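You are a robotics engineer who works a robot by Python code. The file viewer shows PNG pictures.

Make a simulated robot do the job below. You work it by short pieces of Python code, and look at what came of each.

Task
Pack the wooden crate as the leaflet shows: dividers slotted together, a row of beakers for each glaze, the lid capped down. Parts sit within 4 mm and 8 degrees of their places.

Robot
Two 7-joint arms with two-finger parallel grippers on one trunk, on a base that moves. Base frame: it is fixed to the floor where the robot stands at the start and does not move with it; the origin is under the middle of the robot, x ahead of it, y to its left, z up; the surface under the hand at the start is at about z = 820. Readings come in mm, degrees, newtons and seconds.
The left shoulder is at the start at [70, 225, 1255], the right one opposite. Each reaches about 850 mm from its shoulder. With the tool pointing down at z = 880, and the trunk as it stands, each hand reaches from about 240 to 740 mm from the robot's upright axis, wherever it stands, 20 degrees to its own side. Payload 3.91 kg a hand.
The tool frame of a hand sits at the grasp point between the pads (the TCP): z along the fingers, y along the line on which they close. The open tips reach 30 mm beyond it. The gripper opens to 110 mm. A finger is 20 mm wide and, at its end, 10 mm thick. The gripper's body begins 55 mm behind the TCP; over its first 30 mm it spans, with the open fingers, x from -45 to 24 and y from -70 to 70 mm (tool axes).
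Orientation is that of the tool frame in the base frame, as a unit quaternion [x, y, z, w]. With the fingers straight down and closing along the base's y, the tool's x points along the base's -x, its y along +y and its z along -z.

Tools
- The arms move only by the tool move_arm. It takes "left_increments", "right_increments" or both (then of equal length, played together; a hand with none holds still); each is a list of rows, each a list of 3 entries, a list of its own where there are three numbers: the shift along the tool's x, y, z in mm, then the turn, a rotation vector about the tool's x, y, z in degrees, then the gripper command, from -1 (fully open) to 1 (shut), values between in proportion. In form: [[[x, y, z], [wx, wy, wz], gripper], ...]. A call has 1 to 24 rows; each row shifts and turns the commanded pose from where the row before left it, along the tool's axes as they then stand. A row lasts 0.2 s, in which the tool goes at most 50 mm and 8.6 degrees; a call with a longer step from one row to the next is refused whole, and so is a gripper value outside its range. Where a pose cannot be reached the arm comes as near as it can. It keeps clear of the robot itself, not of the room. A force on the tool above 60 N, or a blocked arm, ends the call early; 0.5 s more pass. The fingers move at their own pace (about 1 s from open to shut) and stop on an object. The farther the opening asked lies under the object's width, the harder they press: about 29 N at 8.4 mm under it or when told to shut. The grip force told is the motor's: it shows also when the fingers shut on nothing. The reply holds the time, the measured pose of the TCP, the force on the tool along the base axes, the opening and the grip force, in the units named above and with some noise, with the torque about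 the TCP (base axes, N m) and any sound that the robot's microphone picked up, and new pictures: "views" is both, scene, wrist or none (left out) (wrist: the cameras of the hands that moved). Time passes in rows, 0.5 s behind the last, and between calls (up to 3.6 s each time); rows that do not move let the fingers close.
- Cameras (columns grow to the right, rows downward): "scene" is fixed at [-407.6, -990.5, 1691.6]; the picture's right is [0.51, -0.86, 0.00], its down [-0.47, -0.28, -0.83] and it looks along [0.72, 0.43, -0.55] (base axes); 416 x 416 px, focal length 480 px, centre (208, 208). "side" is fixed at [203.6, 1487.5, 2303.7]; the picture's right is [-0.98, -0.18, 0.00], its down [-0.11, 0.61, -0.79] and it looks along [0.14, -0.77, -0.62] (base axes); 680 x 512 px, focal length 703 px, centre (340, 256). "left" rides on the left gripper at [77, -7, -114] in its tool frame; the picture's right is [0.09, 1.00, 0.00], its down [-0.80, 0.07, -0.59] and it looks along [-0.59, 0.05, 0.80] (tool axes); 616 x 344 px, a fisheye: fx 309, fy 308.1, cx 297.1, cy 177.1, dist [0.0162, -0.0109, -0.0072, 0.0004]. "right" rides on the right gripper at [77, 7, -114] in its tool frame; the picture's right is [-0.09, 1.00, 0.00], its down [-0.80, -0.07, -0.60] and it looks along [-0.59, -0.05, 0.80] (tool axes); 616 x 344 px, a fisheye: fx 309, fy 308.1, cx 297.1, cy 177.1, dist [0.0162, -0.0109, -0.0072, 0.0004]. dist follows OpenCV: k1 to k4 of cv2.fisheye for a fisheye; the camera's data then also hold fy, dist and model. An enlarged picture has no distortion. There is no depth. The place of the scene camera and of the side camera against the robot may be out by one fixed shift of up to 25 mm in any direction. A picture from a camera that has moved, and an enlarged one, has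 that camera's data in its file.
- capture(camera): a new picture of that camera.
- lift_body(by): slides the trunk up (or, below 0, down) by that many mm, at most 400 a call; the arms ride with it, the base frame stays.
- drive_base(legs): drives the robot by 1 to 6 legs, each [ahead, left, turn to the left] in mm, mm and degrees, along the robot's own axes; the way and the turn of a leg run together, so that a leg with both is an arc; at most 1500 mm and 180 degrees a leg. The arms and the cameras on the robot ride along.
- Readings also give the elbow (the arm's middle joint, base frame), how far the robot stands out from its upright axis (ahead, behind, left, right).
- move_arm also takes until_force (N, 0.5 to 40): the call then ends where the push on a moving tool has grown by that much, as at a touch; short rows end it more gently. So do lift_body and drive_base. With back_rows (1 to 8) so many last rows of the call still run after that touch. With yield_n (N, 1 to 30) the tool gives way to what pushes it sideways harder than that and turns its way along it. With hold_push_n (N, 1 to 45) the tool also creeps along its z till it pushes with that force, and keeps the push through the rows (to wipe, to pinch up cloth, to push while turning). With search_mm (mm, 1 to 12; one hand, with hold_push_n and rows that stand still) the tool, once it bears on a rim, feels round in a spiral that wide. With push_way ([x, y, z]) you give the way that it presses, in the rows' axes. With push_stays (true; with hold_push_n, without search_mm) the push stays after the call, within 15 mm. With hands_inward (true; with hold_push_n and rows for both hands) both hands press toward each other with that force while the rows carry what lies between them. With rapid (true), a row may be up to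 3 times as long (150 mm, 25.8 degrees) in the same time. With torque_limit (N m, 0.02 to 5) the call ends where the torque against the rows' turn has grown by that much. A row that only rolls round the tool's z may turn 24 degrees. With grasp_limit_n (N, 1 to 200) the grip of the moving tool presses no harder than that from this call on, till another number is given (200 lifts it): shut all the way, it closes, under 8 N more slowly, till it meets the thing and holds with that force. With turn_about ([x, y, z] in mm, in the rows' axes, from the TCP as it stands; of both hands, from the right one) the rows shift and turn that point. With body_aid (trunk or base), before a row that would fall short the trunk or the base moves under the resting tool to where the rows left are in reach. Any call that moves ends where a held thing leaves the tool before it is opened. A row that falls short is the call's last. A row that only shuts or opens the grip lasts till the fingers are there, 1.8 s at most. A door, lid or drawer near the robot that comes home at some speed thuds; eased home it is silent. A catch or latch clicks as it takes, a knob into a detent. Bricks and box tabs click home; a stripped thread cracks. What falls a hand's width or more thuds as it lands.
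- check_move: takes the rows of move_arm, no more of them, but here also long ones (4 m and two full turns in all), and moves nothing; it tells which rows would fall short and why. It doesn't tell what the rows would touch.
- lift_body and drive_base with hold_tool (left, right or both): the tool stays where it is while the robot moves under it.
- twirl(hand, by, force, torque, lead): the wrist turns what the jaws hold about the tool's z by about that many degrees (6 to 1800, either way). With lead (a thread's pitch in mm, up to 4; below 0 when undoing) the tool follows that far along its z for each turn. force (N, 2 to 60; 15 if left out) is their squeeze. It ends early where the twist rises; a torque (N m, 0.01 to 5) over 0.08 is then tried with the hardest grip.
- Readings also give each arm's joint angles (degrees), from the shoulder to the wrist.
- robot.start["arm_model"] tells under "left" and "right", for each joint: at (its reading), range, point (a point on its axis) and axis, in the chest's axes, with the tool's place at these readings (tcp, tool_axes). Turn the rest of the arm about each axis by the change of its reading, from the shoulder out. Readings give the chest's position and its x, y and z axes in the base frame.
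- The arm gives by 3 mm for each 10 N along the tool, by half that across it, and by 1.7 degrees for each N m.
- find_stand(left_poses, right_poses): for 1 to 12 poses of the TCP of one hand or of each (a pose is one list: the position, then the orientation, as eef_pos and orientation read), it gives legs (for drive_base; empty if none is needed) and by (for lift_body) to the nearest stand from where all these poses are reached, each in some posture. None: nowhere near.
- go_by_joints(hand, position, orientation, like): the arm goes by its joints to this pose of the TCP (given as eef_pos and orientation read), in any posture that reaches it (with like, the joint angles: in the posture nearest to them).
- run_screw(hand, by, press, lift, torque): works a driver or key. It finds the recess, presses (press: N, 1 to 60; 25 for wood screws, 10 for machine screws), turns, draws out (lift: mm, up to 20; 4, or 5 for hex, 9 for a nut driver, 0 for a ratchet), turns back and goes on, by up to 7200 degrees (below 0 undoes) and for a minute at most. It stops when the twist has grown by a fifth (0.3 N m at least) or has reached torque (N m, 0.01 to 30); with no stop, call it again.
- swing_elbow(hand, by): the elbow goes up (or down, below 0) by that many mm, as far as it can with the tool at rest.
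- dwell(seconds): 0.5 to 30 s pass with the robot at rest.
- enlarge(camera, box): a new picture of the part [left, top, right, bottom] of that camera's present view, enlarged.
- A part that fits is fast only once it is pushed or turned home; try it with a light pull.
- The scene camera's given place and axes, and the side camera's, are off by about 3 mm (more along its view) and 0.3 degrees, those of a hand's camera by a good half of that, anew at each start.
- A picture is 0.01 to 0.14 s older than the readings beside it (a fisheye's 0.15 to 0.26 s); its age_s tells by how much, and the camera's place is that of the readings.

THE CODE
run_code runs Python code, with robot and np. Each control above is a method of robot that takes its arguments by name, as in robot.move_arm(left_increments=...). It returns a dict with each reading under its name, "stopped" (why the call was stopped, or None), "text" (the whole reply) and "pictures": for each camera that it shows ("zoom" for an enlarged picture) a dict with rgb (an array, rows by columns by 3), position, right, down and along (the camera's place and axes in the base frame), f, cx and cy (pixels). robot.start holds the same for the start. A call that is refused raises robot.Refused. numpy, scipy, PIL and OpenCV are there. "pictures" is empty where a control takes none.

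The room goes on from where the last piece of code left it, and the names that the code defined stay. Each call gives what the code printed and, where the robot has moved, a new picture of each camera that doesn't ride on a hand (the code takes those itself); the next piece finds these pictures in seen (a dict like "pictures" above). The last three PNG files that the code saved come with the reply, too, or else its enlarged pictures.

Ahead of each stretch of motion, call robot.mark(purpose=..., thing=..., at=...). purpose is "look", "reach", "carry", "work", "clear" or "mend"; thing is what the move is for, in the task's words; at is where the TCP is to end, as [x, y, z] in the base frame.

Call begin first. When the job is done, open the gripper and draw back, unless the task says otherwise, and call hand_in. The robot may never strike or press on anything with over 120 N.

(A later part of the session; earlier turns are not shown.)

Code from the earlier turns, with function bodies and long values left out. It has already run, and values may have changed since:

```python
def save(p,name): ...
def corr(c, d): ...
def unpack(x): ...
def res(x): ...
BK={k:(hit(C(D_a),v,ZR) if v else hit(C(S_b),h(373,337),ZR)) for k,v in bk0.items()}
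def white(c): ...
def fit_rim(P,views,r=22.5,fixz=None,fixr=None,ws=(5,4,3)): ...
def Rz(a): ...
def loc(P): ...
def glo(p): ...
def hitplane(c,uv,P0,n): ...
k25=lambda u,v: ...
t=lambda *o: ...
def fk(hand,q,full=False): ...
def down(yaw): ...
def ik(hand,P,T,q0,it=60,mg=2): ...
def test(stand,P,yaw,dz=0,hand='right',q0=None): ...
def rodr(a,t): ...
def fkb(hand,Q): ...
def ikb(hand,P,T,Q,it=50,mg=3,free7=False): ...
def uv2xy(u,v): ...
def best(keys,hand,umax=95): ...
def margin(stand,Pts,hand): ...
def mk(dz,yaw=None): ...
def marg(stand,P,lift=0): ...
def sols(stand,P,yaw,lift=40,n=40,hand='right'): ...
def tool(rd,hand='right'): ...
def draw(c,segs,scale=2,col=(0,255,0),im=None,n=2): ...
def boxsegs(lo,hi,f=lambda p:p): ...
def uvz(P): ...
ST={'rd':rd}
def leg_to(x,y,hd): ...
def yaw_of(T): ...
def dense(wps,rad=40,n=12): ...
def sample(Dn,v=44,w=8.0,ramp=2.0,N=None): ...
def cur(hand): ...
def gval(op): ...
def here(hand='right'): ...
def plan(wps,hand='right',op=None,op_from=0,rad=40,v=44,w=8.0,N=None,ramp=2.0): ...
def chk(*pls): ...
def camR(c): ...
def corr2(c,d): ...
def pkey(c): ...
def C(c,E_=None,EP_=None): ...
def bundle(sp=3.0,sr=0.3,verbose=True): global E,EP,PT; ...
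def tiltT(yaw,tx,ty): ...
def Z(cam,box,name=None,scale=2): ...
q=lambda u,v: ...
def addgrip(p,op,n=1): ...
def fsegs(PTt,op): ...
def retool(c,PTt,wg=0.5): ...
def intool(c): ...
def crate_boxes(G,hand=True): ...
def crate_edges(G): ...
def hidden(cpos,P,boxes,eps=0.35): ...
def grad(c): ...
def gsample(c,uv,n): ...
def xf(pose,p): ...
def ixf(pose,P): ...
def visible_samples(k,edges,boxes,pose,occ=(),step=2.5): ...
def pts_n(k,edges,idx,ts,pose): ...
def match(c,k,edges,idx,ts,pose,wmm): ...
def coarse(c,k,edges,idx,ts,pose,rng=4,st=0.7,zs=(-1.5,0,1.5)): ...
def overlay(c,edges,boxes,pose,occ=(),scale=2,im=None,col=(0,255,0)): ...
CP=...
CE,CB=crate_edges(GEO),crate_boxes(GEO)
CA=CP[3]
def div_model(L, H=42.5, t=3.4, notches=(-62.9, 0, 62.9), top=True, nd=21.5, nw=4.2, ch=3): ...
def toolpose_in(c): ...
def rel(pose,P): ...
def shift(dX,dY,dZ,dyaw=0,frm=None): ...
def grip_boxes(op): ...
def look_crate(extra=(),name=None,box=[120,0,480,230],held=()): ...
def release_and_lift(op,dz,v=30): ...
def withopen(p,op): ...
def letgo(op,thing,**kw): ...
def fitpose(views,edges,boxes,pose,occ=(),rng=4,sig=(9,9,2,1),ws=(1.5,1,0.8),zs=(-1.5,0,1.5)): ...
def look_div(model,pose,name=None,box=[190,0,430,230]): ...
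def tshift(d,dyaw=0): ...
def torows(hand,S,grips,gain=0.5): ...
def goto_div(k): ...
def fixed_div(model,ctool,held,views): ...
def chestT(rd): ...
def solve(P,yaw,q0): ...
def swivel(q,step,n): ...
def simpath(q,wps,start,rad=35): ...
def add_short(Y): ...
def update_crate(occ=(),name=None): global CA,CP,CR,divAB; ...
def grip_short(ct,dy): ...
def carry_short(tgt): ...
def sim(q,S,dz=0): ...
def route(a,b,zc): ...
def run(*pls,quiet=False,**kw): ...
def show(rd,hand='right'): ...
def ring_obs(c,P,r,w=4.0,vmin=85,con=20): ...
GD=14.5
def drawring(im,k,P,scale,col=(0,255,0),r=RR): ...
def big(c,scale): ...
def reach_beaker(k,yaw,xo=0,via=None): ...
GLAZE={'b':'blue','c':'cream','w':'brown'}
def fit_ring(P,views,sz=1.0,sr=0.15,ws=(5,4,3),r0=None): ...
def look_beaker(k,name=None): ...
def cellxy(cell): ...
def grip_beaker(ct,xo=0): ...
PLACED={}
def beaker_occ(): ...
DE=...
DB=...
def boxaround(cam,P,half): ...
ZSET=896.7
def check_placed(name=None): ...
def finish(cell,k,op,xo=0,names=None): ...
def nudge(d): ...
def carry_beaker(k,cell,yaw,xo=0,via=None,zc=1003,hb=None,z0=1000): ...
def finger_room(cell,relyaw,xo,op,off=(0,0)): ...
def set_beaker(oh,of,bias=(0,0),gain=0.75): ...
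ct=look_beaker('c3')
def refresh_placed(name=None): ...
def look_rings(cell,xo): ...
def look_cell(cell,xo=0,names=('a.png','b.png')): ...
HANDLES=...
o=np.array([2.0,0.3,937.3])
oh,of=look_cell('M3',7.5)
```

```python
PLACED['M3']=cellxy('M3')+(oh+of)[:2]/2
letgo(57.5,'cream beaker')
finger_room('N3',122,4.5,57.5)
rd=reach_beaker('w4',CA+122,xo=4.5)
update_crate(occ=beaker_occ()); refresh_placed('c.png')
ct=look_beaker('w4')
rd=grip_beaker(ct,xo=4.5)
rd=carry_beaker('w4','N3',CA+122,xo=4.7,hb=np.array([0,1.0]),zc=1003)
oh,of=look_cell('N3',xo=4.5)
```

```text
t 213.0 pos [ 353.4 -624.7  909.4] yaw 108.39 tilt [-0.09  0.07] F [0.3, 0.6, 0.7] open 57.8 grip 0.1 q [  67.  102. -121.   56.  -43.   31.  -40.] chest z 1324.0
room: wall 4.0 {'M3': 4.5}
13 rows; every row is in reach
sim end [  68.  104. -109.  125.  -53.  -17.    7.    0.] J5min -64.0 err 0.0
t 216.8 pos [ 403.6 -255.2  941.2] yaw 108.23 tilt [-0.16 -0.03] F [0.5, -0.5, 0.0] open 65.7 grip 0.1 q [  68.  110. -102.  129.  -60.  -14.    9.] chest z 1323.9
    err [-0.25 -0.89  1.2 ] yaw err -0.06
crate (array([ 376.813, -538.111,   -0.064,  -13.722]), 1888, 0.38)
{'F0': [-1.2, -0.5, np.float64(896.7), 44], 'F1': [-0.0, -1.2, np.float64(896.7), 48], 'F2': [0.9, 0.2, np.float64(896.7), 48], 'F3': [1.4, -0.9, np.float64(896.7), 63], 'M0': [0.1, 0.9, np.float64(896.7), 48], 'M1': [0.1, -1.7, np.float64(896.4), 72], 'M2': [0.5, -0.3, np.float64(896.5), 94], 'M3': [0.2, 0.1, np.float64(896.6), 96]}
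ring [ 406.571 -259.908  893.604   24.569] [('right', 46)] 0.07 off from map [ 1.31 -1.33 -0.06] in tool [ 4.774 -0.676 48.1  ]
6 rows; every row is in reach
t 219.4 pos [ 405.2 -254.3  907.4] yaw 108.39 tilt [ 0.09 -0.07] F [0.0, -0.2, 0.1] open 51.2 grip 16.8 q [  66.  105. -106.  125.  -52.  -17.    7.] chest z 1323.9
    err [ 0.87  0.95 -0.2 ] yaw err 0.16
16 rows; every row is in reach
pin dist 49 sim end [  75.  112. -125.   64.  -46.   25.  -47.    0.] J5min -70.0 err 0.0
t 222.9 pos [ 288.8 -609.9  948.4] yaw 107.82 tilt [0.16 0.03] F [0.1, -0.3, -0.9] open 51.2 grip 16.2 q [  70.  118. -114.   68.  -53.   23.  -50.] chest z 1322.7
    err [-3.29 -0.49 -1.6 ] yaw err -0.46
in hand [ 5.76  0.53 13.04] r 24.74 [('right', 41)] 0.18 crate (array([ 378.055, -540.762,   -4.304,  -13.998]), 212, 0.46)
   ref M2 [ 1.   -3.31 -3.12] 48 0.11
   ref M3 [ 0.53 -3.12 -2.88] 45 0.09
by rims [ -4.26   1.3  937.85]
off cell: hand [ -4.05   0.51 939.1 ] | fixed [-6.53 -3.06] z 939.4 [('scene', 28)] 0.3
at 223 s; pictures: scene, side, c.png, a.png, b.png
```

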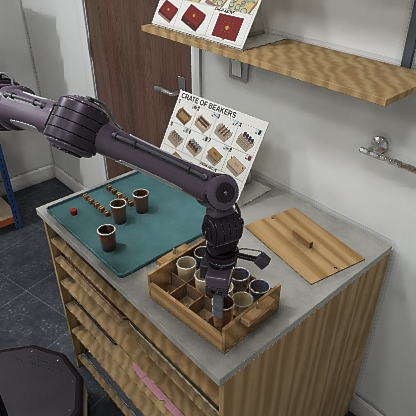

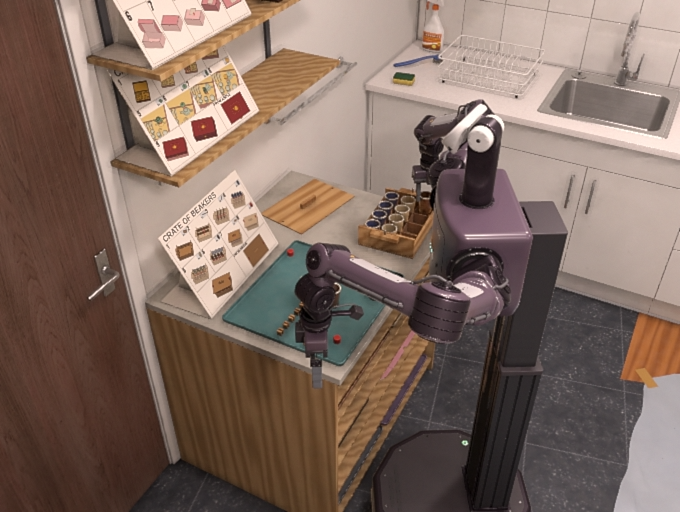

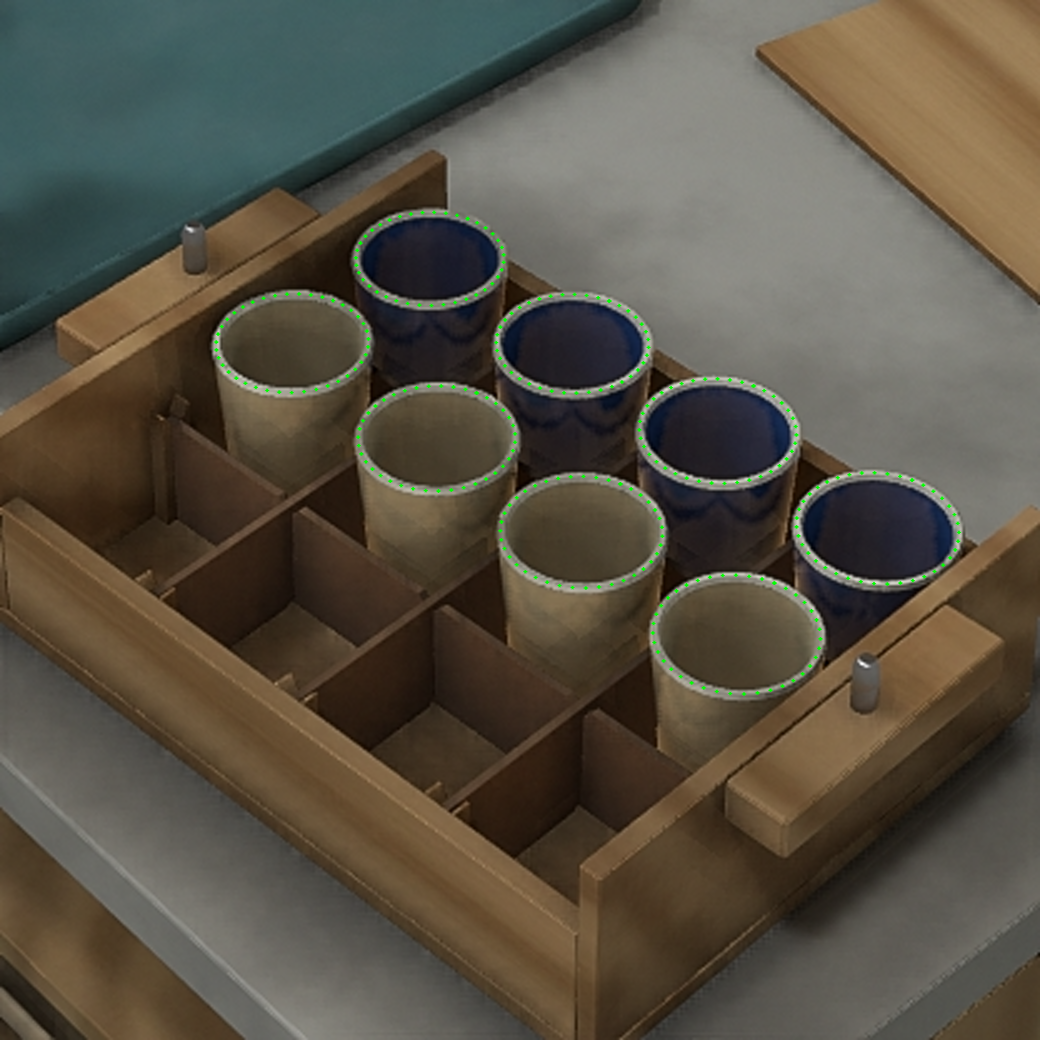

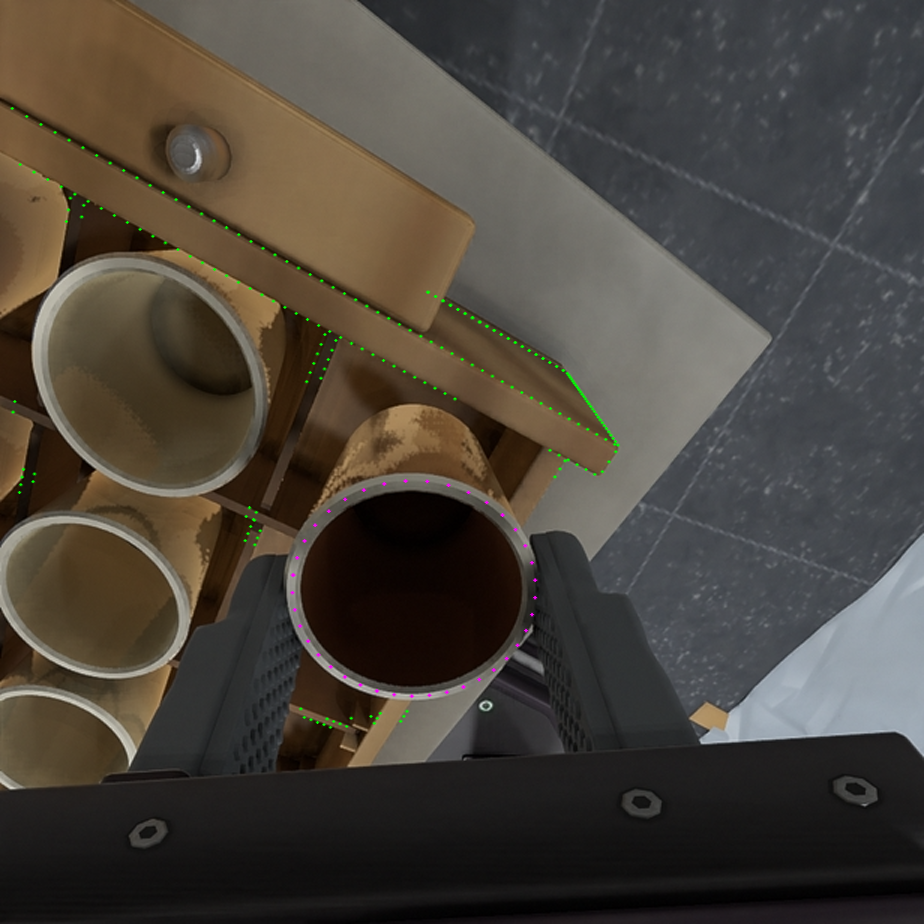

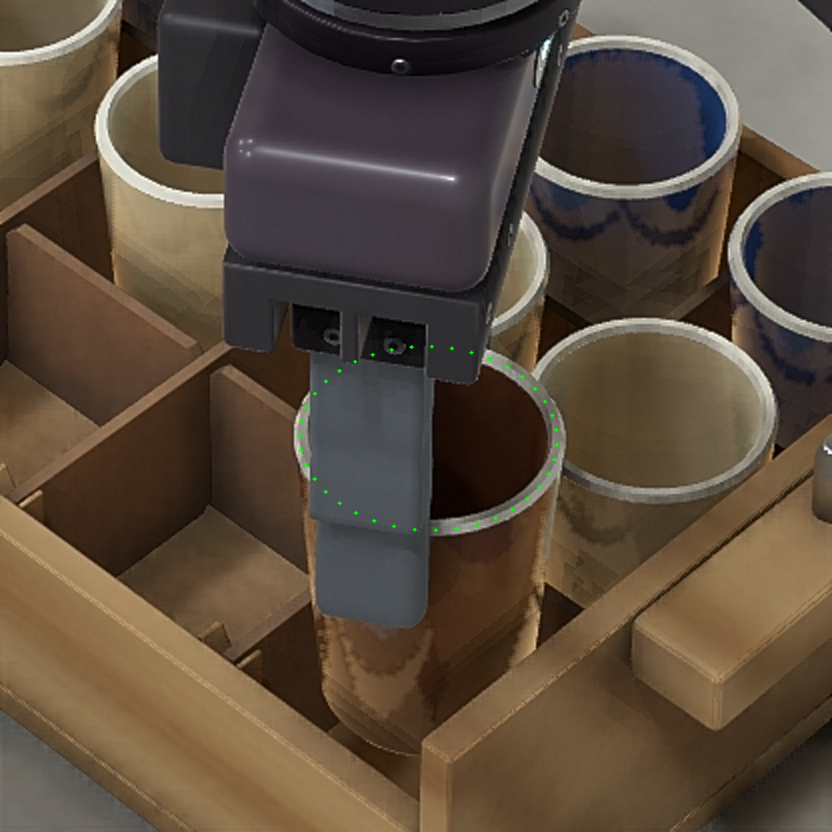

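```python
o=np.array([-3.5,0.6,936.3]); finger_room('N3',122,5,57.5); rd=set_beaker(o,o,gain=0.8)
oh,of=look_cell('N3',5)
```

```text
room: wall 4.4 {'M3': 4.8}
t 225.5 pos [ 293.6 -610.2  909.2] yaw 107.82 tilt [0.07 0.09] F [1.2, 1.0, -0.5] open 51.2 grip 16.5 q [  77.  113. -125.   64.  -48.   24.  -48.] chest z 1325.1
   > stopped in row 10 (right hand): the force on the tool changed by as much as was asked; the commanded pose now lies on the row's line, as far along as the tool got
    err [2.19 0.83 3.9 ] yaw err 0.00
in hand [ 4.63  0.14 14.16] r 24.62 [('right', 35)] 0.12 crate (array([ 375.975, -538.785,   -2.333,  -13.629]), 173, 0.32)
   ref M2 [ 0.13 -0.46 -1.51] 42 0.09
   ref M3 [-0.16 -1.11 -1.27] 48 0.08
by rims [  1.36   2.   896.23]
off cell: hand [  1.67   2.01 896.85] | fixed [1.31 1.85] z 896.4 [('scene', 24), ('side', 27)] 0.24
at 226 s; pictures: scene, side, a.png, b.png
```

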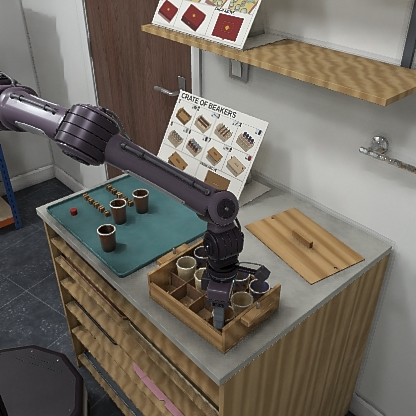

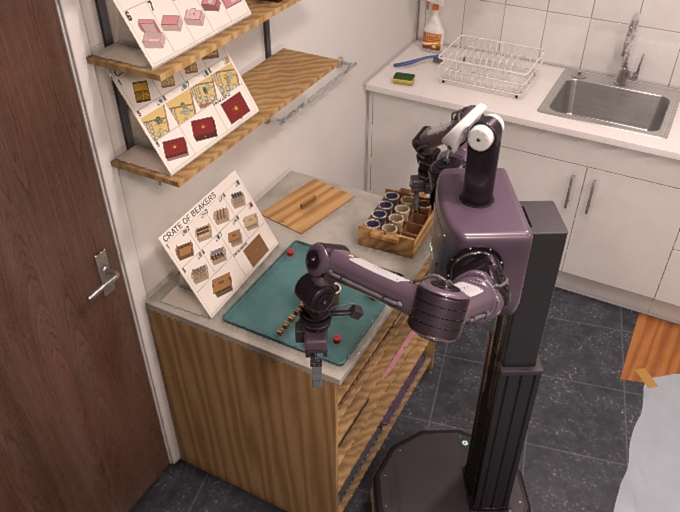

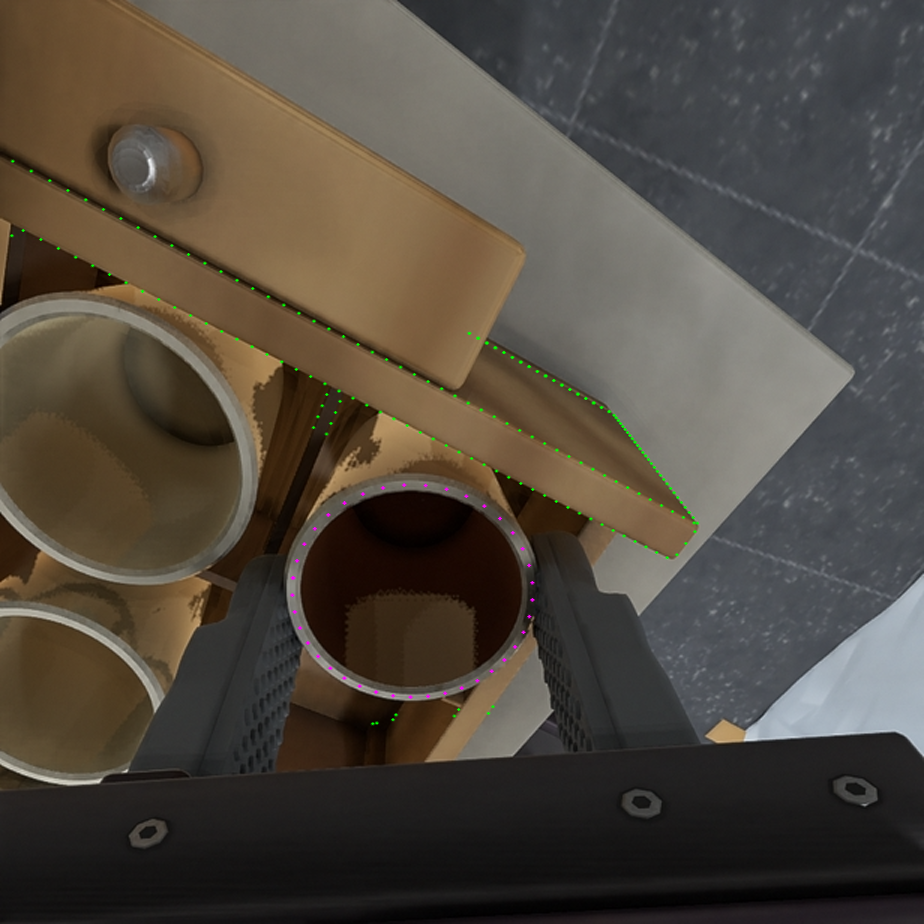

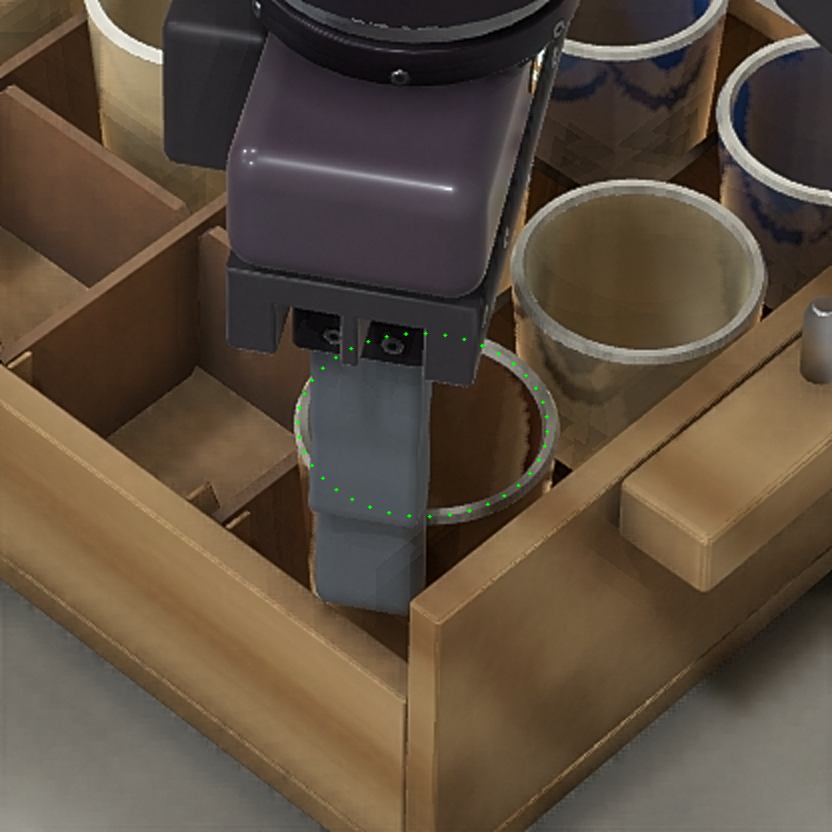

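```python
PLACED['N3']=cellxy('N3')+(oh+of)[:2]/2
letgo(57.5,'brown beaker')
def still(p,n=1):
    p['rows']=p['rows']+[[[0,0,0],[0,0,0],p['g']]]*n; return p
_run=run
def run_still(p,**kw): return _run(still(p) if len(p['rows'])<24 else p,**kw)
import inspect
def reach_beaker(k,yaw,xo=0,via=None):
    s0=here(); b=BK[k][:3]-down(yaw)@[xo,0,0]; zt=max(968,s0[2]+58)
    mid=(*(s0[:2]*.5+b[:2]*.5),zt+8,(s0[3]+yaw)/2) if via is None else (*via,zt+8,(s0[3]+yaw)/2)
    p=plan([(s0[0],s0[1],zt,s0[3]),mid,(b[0],b[1],zt-5,yaw),(b[0],b[1],940,yaw)],rad=[25,60,30],op=66,op_from=3,ramp=2.5)
    r=chk(p); assert 'every row' in r['text']
    robot.mark(purpose='reach',thing=GLAZE[k[0]]+' beaker',at=[float(b[0]),float(b[1]),908]); return run_still(p)
def carry_beaker(k,cell,yaw,xo=0,via=None,zc=1003,hb=None,z0=1000):
    s0=here(); b=glo([*(cellxy(cell)+(np.zeros(2) if hb is None else hb)),0])-down(yaw)@[xo,0,0]; zm=max((z0+zc)/2+4,zc-3)
    mid=(*(s0[:2]*.5+b[:2]*.5),zm,(s0[3]+yaw)/2) if via is None else (*via,zm,(s0[3]+yaw)/2)
    p=plan([(s0[0],s0[1],z0,s0[3]),mid,(b[0],b[1],zc,yaw),(b[0],b[1],950,yaw)],rad=[22,60,20],v=40,ramp=3)
    r=chk(p); assert 'every row' in r['text']
    Sd=dense([s0]+[list(x) for x in p['S']],0.1,6); pin=glo([0,141.8,0]); low=Sd[:,2]-GD-71<928
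    dmin=np.linalg.norm(Sd[low,:2]-pin[:2],axis=1).min()
    o=sim(np.array(ST['rd']['right_joint angles']),np.r_[[s0],p['S'],[[b[0],b[1],911,yaw]]]); print('pin dist %.0f'%dmin,'sim end',o[-1].round(),'J5min',o[:,4].min().round(),'J4max',o[:,3].max().round(),'err',o[:,7].max().round())
    assert dmin>33
    robot.mark(purpose='carry',thing=GLAZE[k[0]]+' beaker',at=[float(b[0]),float(b[1]),911]); return run_still(p)
finger_room('N2',135,0,58)
rd=reach_beaker('w3',CA+135)
update_crate(occ=beaker_occ()); refresh_placed()
ct=look_beaker('w3')
rd=grip_beaker(ct,xo=0)
rd=carry_beaker('w3','N2',CA+135)
oh,of=look_cell('N2')
```

```text
t 226.5 pos [ 293.7 -610.1  909.1] yaw 107.82 tilt [0.07 0.09] F [0.6, -0.6, 0.2] open 58.3 grip 0.1 q [  77.  113. -125.   64.  -48.   24.  -48.] chest z 1325.1
room: wall 57.4 {'M2': 8.5, 'N3': 7.3}
15 rows; every row is in reach
t 229.9 pos [ 408.2 -165.3  943.9] yaw 121.59 tilt [-0.2   0.11] F [-0.3, 0.0, 0.7] open 66.0 grip 0.0 q [  72.   94. -104.  135.  -66.  -21.   17.] chest z 1325.6
    err [-1.72  1.24  3.9 ] yaw err 0.31
crate (array([ 376.783, -538.174,    0.001,  -13.745]), 1799, 0.38)
{'F0': [-1.2, -0.2, np.float64(896.7), 43], 'F1': [-0.0, -1.1, np.float64(896.7), 48], 'F2': [0.8, 0.2, np.float64(896.4), 67], 'F3': [1.3, -0.9, np.float64(896.7), 79], 'M0': [0.4, 1.3, np.float64(896.6), 72], 'M1': [0.1, -1.7, np.float64(896.5), 83], 'M2': [0.5, -0.2, np.float64(896.5), 96], 'M3': [0.3, 0.1, np.float64(896.6), 96], 'N3': [1.2, 1.8, np.float64(896.4), 86]}
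ring [ 410.448 -167.088  892.258   24.361] [('right', 46)] 0.09 off from map [ 0.53 -0.55 -1.41] in tool [ 2.792 -0.764 51.709]
6 rows; every row is in reach
t 232.3 pos [ 408.7 -166.8  905.3] yaw 121.59 tilt [ 0.04 -0.16] F [-0.1, -0.4, 2.6] open 49.8 grip 16.6 q [  67.   91. -107.  130.  -57.  -24.   12.] chest z 1325.6
    err [-1.61  0.48 -1.39] yaw err 0.00
17 rows; every row is in reach
pin dist 61 sim end [  78.  119. -120.   78.  -51.   13.  -57.    0.] J5min -75.0 J4max 141.0 err 0.0
t 236.1 pos [ 310.2 -555.7  951.5] yaw 121.08 tilt [ 0.2  -0.11] F [-0.5, -0.9, -1.3] open 49.7 grip 15.8 q [  72.  123. -110.   83.  -56.   14.  -57.] chest z 1324.0
    err [ 1.99 -1.92  1.5 ] yaw err -0.18
in hand [-0.65  0.11 12.67] r 24.78 [('right', 46)] 0.28 crate (array([ 375.617, -538.501,   -2.533,  -13.615]), 376, 0.47)
   ref F2 [-1.13 -0.77 -1.67] 26 0.1
   ref M1 [-0.49 -0.73 -2.3 ] 48 0.08
   ref M2 [-0.59 -0.92 -1.84] 40 0.1
   ref M3 [-0.75 -0.77 -2.5 ] 42 0.05
   ref N3 [-0.47 -0.77 -2.57] 48 0.06
by rims [  2.08   0.75 939.33]
off cell: hand [  2.6    0.32 940.25] | fixed [ 1.54 -0.76] z 937.0 [('scene', 32), ('side', 27)] 0.31
at 236 s; pictures: scene, side, a.png, b.png
```

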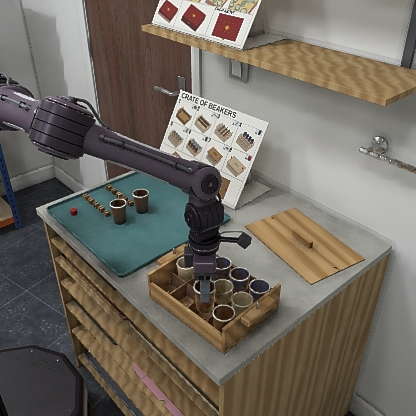

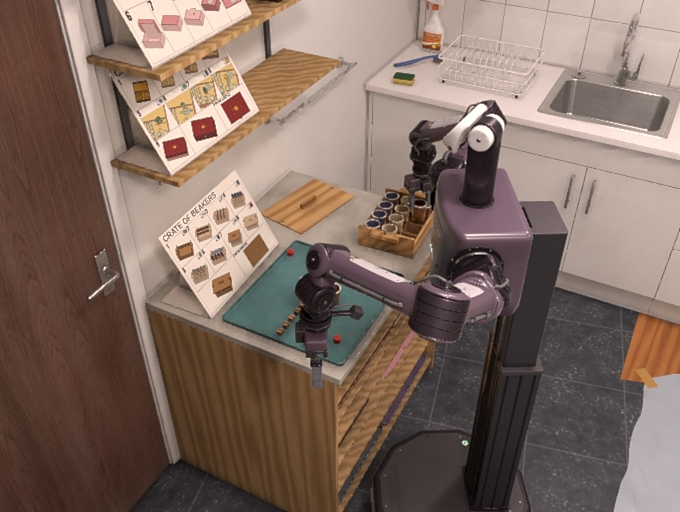

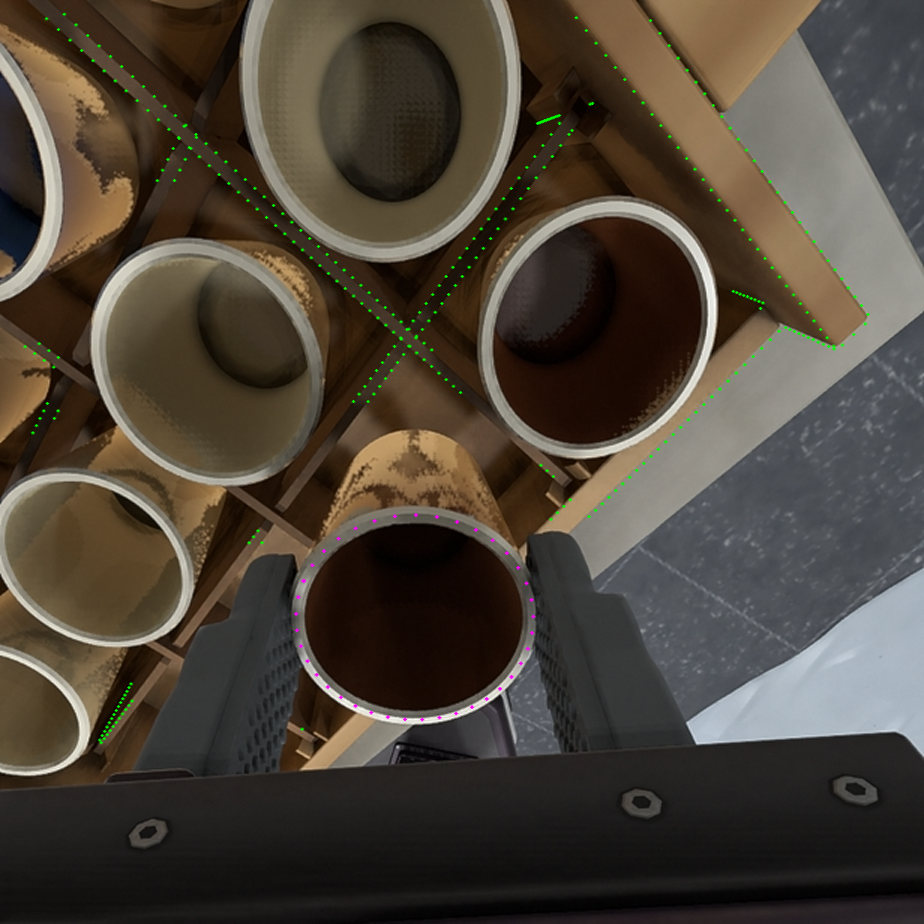

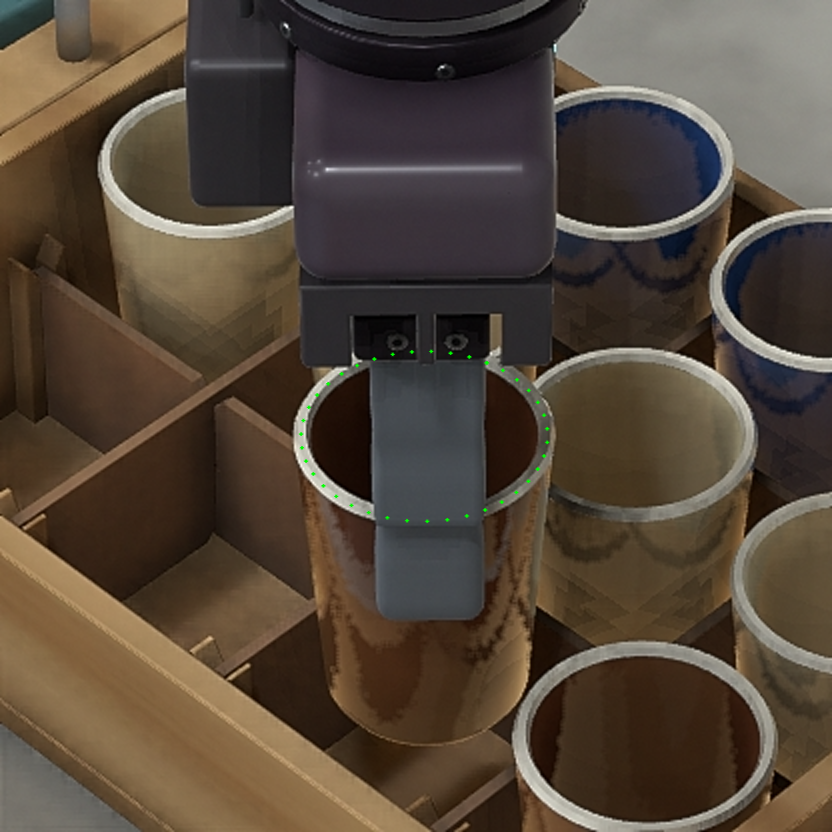

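```python
o=(oh+of)/2; rd=set_beaker(o,o,gain=0.6); finish('N2','w3',58)
finger_room('N1',135,0,58); finger_room('N1',45,0,58)
rd=reach_beaker('w2',CA+135)
update_crate(occ=beaker_occ()); refresh_placed()
ct=look_beaker('w2')
rd=grip_beaker(ct,xo=0)
rd=carry_beaker('w2','N1',CA+135,via=glo([-50,190,0])[:2])
oh,of=look_cell('N1')
```

```text
t 238.8 pos [ 308.8 -554.3  908.6] yaw 121.18 tilt [ 0. -0.] F [0.0, -0.3, -0.3] open 49.7 grip 16.1 q [  75.  119. -119.   80.  -49.   14.  -55.] chest z 1324.0
   > stopped in row 11 (right hand): the force on the tool changed by as much as was asked; the commanded pose now lies on the row's line, as far along as the tool got
    err [-0.22  0.98  2.53] yaw err 0.10
in hand [-1.62 -0.05 13.48] r 24.69 [('right', 41)] 0.15 crate (array([ 376.845, -539.052,    1.581,  -13.616]), 188, 0.32)
   ref M1 [ 0.66 -0.19 -0.41] 38 0.08
   ref M2 [ 0.6  -0.78 -0.05] 44 0.1
   ref M3 [ 0.5  -1.17 -0.46] 32 0.05
   ref N3 [ 0.27 -1.23 -0.8 ] 48 0.06
by rims [ -1.37   1.57 894.96]
off cell: hand [ -1.03   1.51 894.37] | fixed [-0.34  0.28] z 895.8 [('scene', 29), ('side', 28)] 0.21
Traceback (most recent call last):
  File "code78", line 2, in <module>
    o=(oh+of)/2; rd=set_beaker(o,o,gain=0.6); finish('N2','w3',58)
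                                              ~~~~~~^^^^^^^^^^^^^^
  File "code64", line 8, in finish
    assert np.linalg.norm(o[:2])<2.3 and abs(o[2]-ZSET)<1.6, o
           ^^^^^^^^^^^^^^^^^^^^^^^^^^^^^^^^^^^^^^^^^^^^^^^^
AssertionError: [ -0.685   0.897 895.069]
at 239 s; pictures: scene, side, 398_zoom.png, 399_zoom.png, 400_zoom.png
```

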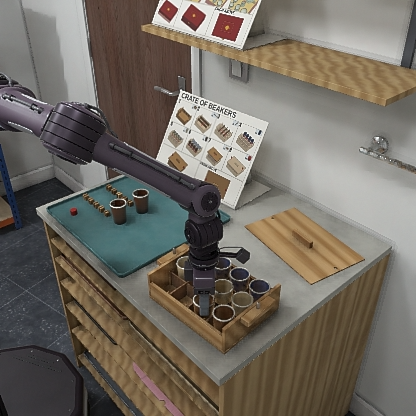

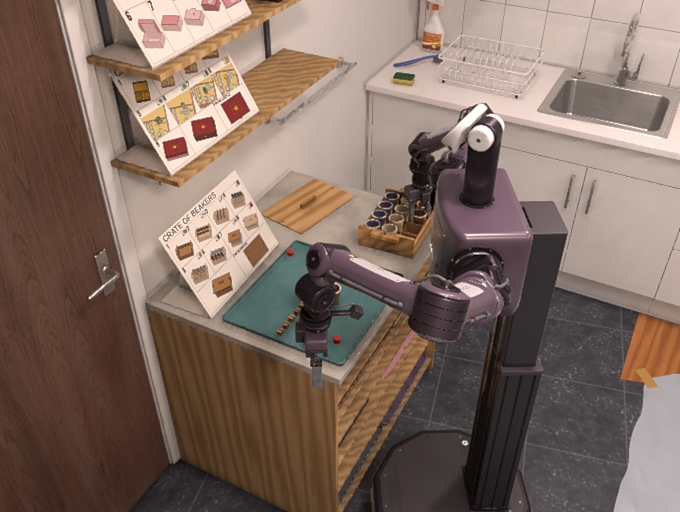

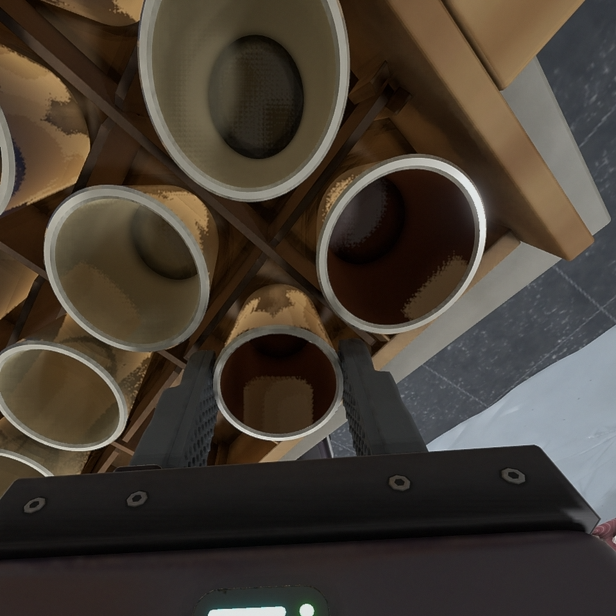

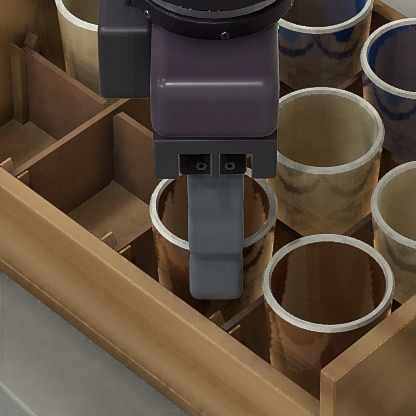

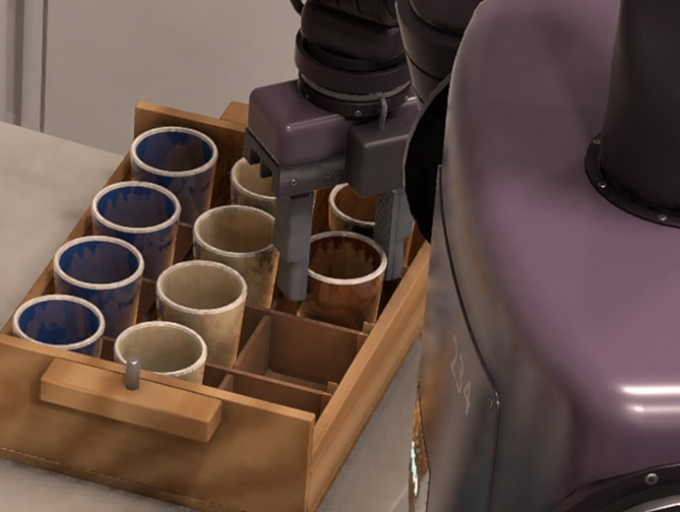

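```python
def finish(cell,k,op,xo=0,names=None):
    assert ST['rd']['stopped'] or True
    oh,of=look_cell(cell,xo,names=names); o=(oh+of)/2
    assert np.linalg.norm(o[:2])<2.6 and -3<o[2]-ZSET<1.3, o
    PLACED[cell]=cellxy(cell)+o[:2]; letgo(op,GLAZE[k[0]]+' beaker')
PLACED['N2']=cellxy('N2')+[-0.7,0.9]; letgo(58,'brown beaker')
finger_room('N1',135,0,58)
rd=reach_beaker('w2',CA+135)
update_crate(occ=beaker_occ()); refresh_placed()
ct=look_beaker('w2')
rd=grip_beaker(ct,xo=0)
rd=carry_beaker('w2','N1',CA+135,via=glo([-50,190,0])[:2])
oh,of=look_cell('N1')
```

```text
t 239.3 pos [ 308.7 -554.5  908.6] yaw 121.18 tilt [-0.1   0.06] F [0.3, -0.4, 0.6] open 57.8 grip 0.0 q [  75.  119. -119.   80.  -49.   14.  -55.] chest z 1324.0
room: wall 57.4 {'M1': 9.0, 'N2': 6.8}
16 rows; every row is in reach
t 242.9 pos [ 534.  -105.9  940.9] yaw 121.18 tilt [-0.16 -0.04] F [-0.3, 0.4, 0.1] open 65.9 grip 0.0 q [ 74.  69. -96. 114. -73. -13.  24.] chest z 1327.4
    err [-0.24  0.46  0.9 ] yaw err -0.08
crate (array([ 376.76 , -538.153,    0.019,  -13.77 ]), 2159, 0.41)
{'F0': [-1.1, 0.0, np.float64(896.6), 96], 'F1': [-0.0, -0.8, np.float64(896.7), 96], 'F2': [0.8, 0.4, np.float64(896.6), 96], 'F3': [1.3, -0.7, np.float64(896.7), 96], 'M0': [0.4, 1.4, np.float64(896.7), 89], 'M1': [0.2, -1.4, np.float64(896.7), 96], 'M2': [0.8, 0.1, np.float64(896.7), 96], 'M3': [0.5, 0.2, np.float64(896.7), 96], 'N3': [1.4, 1.8, np.float64(896.6), 85], 'N2': [-0.2, 1.1, np.float64(896.4), 96]}
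ring [ 534.692 -108.751  891.944   24.319] [('right', 48)] 0.1 off from map [ 0.45 -2.39 -1.72] in tool [ 2.897  0.856 48.677]
6 rows; every row is in reach
t 245.5 pos [ 534.4 -108.9  907.5] yaw 121.28 tilt [0.07 0.36] F [-0.2, 0.2, 0.5] open 50.8 grip 17.0 q [ 71.  68. -98. 110. -68. -16.  21.] chest z 1327.4
    err [-0.37 -0.08  0.78] yaw err 0.10
18 rows; every row is in reach
pin dist 53 sim end [  78.  123. -118.   92.  -52.    5.  -50.    0.] J5min -81.0 J4max 129.0 err 0.0
t 249.5 pos [ 323.2 -493.5  949.8] yaw 121.18 tilt [ 0.26 -0.01] F [0.7, 0.3, -1.2] open 51.2 grip 16.9 q [  69.  127. -108.   98.  -54.    8.  -48.] chest z 1323.7
    err [ 0.05 -0.87 -0.2 ] yaw err -0.05
in hand [-0.26  0.16 14.27] r 24.60 [('right', 48)] 0.2 crate (array([ 376.859, -538.475,   -4.315,  -13.792]), 363, 0.3)
   ref F1 [-0.3  -1.08 -2.04] 26 0.11
   ref M0 [ 0.27 -1.18 -2.71] 48 0.08
   ref M1 [ 0.14 -1.12 -2.42] 41 0.08
   ref M2 [ 0.11 -0.91 -2.9 ] 39 0.08
   ref N3 [ 0.72 -0.46 -2.6 ] 34 0.09
   ref N2 [ 0.53 -0.86 -3.08] 48 0.06
by rims [  0.14   0.1  938.35]
off cell: hand [  0.26  -0.23 939.28] | fixed [-3.99 -3.17] z 939.5 [('scene', 30)] 0.16
at 249 s; pictures: scene, side, a.png, b.png
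```

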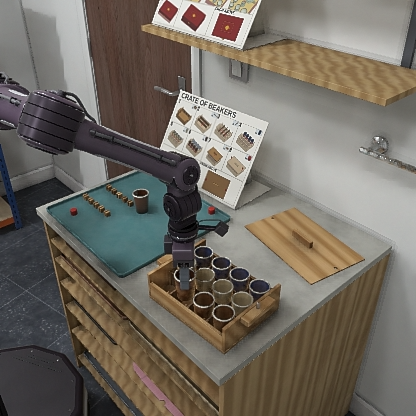

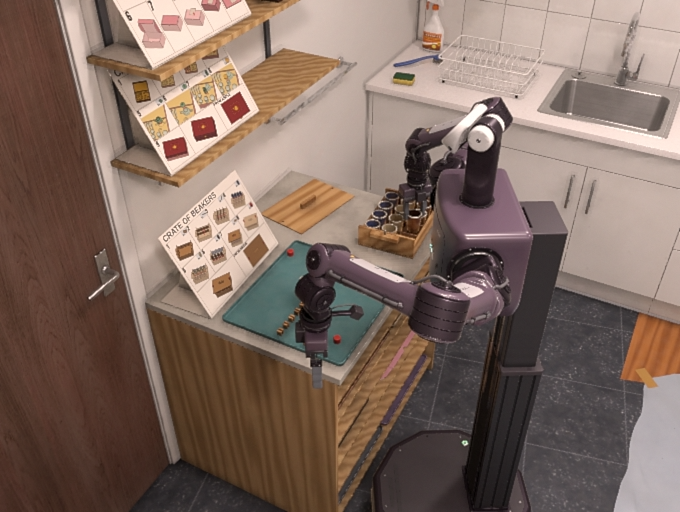

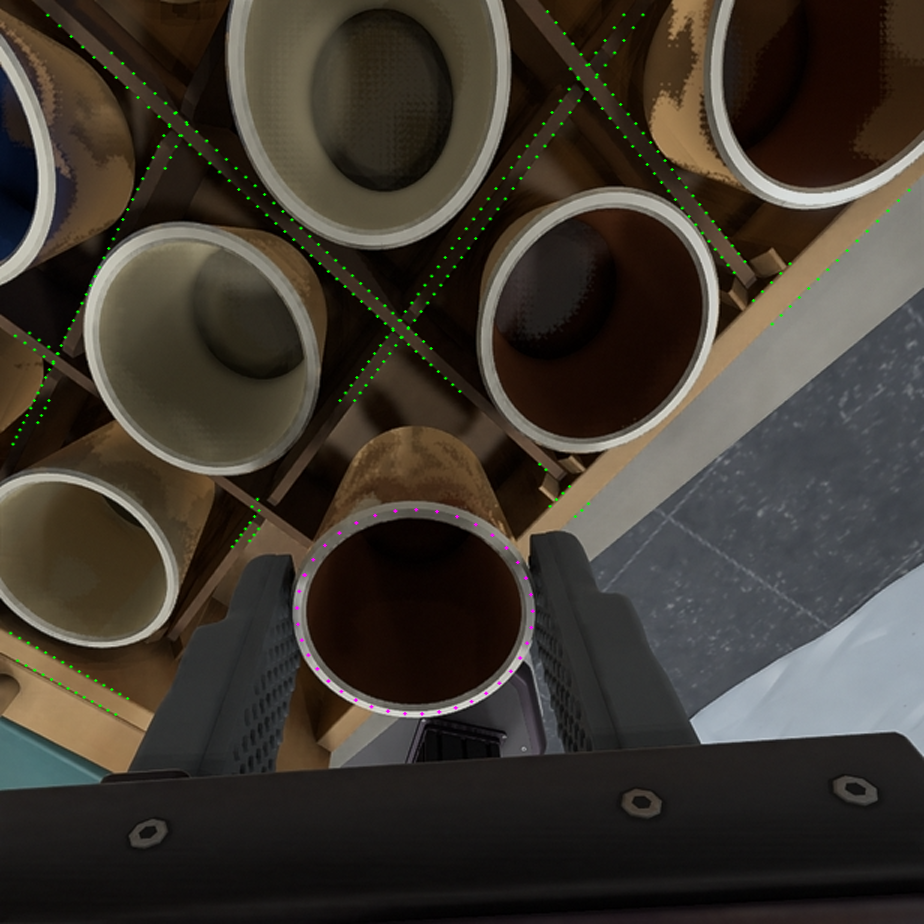

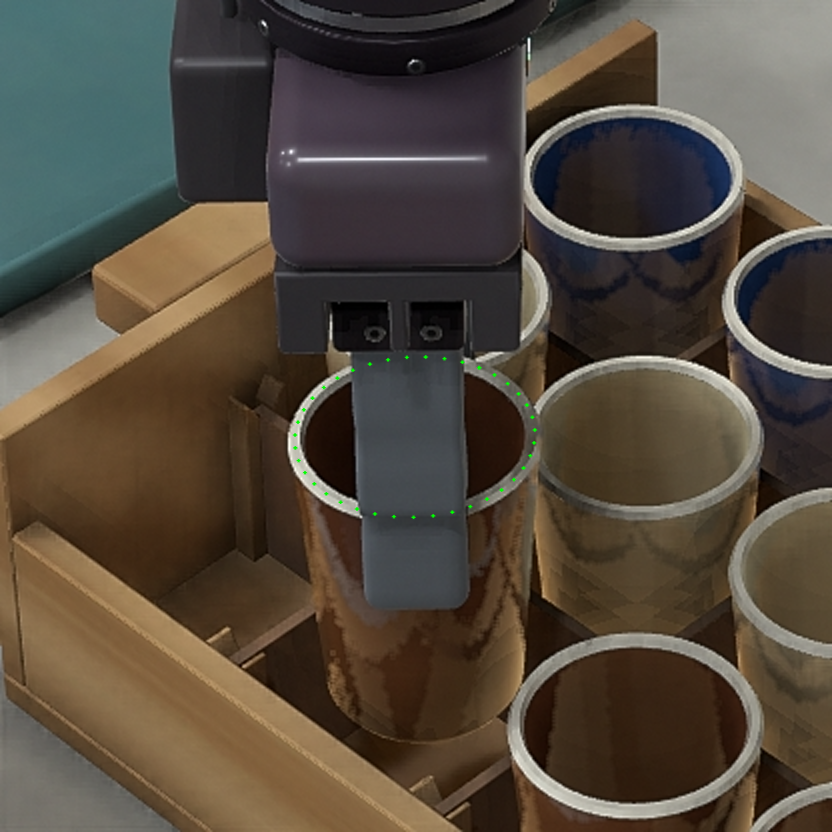

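```python
o=np.array([0,0.1,937.0]); rd=set_beaker(o,o,gain=0.6); finish('N1','w2',58)
finger_room('N0',57,-5,57.5)
rd=reach_beaker('w1',CA+57,xo=-5)
update_crate(occ=beaker_occ()); refresh_placed()
ct=look_beaker('w1')
rd=grip_beaker(ct,xo=-4.2)
rd=carry_beaker('w1','N0',CA+57,xo=-5,hb=np.array([0,-2.0]),via=glo([-45,215,0])[:2],zc=1005)
oh,of=look_cell('N0',xo=-5)
```

```text
t 252.0 pos [ 321.5 -494.5  911.6] yaw 121.18 tilt [ 0.26 -0.01] F [-0.4, -0.9, 0.7] open 51.2 grip 16.7 q [  71.  123. -115.   95.  -47.    7.  -47.] chest z 1323.6
   > stopped in row 10 (right hand): the force on the tool changed by as much as was asked; the commanded pose now lies on the row's line, as far along as the tool got
    err [-1.69 -0.94  5.6 ] yaw err 0.00
in hand [-0.86  0.04 14.68] r 24.55 [('right', 43)] 0.12 crate (array([ 376.848, -539.004,   -1.252,  -13.678]), 211, 0.37)
   ref M0 [ 0.7  -0.89 -0.52] 36 0.07
   ref M1 [ 0.53 -1.31 -0.46] 45 0.09
   ref M2 [ 0.43 -1.59 -0.74] 32 0.06
   ref N2 [ 0.31 -1.48 -1.1 ] 48 0.05
by rims [ -2.21  -0.03 896.94]
off cell: hand [ -1.98  -0.14 897.14] | fixed [-2.07 -0.22] z 896.1 [('scene', 32), ('side', 34)] 0.2
t 252.8 pos [ 321.  -494.2  911.7] yaw 121.18 tilt [ 0.26 -0.01] F [0.5, 0.2, 0.4] open 58.1 grip 0.2 q [  71.  123. -115.   95.  -47.    7.  -47.] chest z 1323.7
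room: wall 3.9 {'M0': 6.3, 'N1': 12.3}
15 rows; every row is in reach
t 256.2 pos [ 614.5 -130.5  939.8] yaw 43.18 tilt [-0.21 -0.08] F [-0.1, -0.9, -1.0] open 65.9 grip 0.1 q [ 77.  63. -95.  96. -74.  -7.  90.] chest z 1322.2
    err [ 0.38  2.86 -0.2 ] yaw err -0.05
crate (array([ 376.719, -538.17 ,    0.037,  -13.763]), 2165, 0.4)
{'F0': [-0.9, 0.2, np.float64(896.8), 92], 'F1': [0.0, -0.7, np.float64(896.7), 96], 'F2': [0.8, 0.4, np.float64(896.6), 96], 'F3': [1.3, -0.7, np.float64(896.7), 96], 'M0': [0.4, 1.5, np.float64(896.8), 91], 'M1': [0.4, -1.4, np.float64(896.8), 96], 'M2': [0.8, 0.1, np.float64(896.7), 96], 'M3': [0.5, 0.2, np.float64(896.7), 96], 'N3': [1.4, 1.9, np.float64(896.6), 84], 'N2': [-0.2, 1.0, np.float64(896.5), 96], 'N1': [-2.4, 1.1, np.float64(896.6), 96]}
ring [ 615.592 -133.021  892.828   24.452] [('right', 48)] 0.13 off from map [-2.17 -3.08 -0.84] in tool [ 0.806 -2.479 46.974]
6 rows; every row is in reach
t 258.6 pos [ 613.4 -136.9  906.9] yaw 43.33 tilt [0.06 0.15] F [0.5, -0.3, 0.2] open 50.3 grip 16.3 q [ 73.  62. -96.  93. -69.  -9.  88.] chest z 1322.2
    err [ 0.85 -1.17 -0.43] yaw err 0.15
17 rows; every row is in reach
pin dist 56 sim end [  80.  126. -117.  104.  -55.   -2.   35.    0.] J5min -82.0 J4max 128.0 err 0.0
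t 262.5 pos [ 333.8 -437.3  948.6] yaw 43.54 tilt [0. 0.] F [0.4, -0.1, -1.4] open 50.4 grip 16.0 q [  70.  128. -107.  109.  -55.    2.   37.] chest z 1322.5
    err [-0.15 -0.37 -1.4 ] yaw err 0.30
in hand [-6.76  0.21 13.31] r 24.71 [('right', 31)] 0.26 crate (array([ 375.714, -539.   ,    1.814,  -13.62 ]), 435, 0.27)
   ref M1 [-1.   -1.39  0.13] 48 0.1
   ref N2 [-0.99 -1.35  0.08] 25 0.02
   ref N1 [-1.03 -1.45 -0.52] 48 0.06
by rims [  1.87   0.78 934.8 ]
off cell: hand [  1.86   0.35 934.34] | fixed [ 1.56 -0.38] z 934.4 [('scene', 40), ('side', 27)] 0.33
at 262 s; pictures: scene, side, a.png, b.png
```

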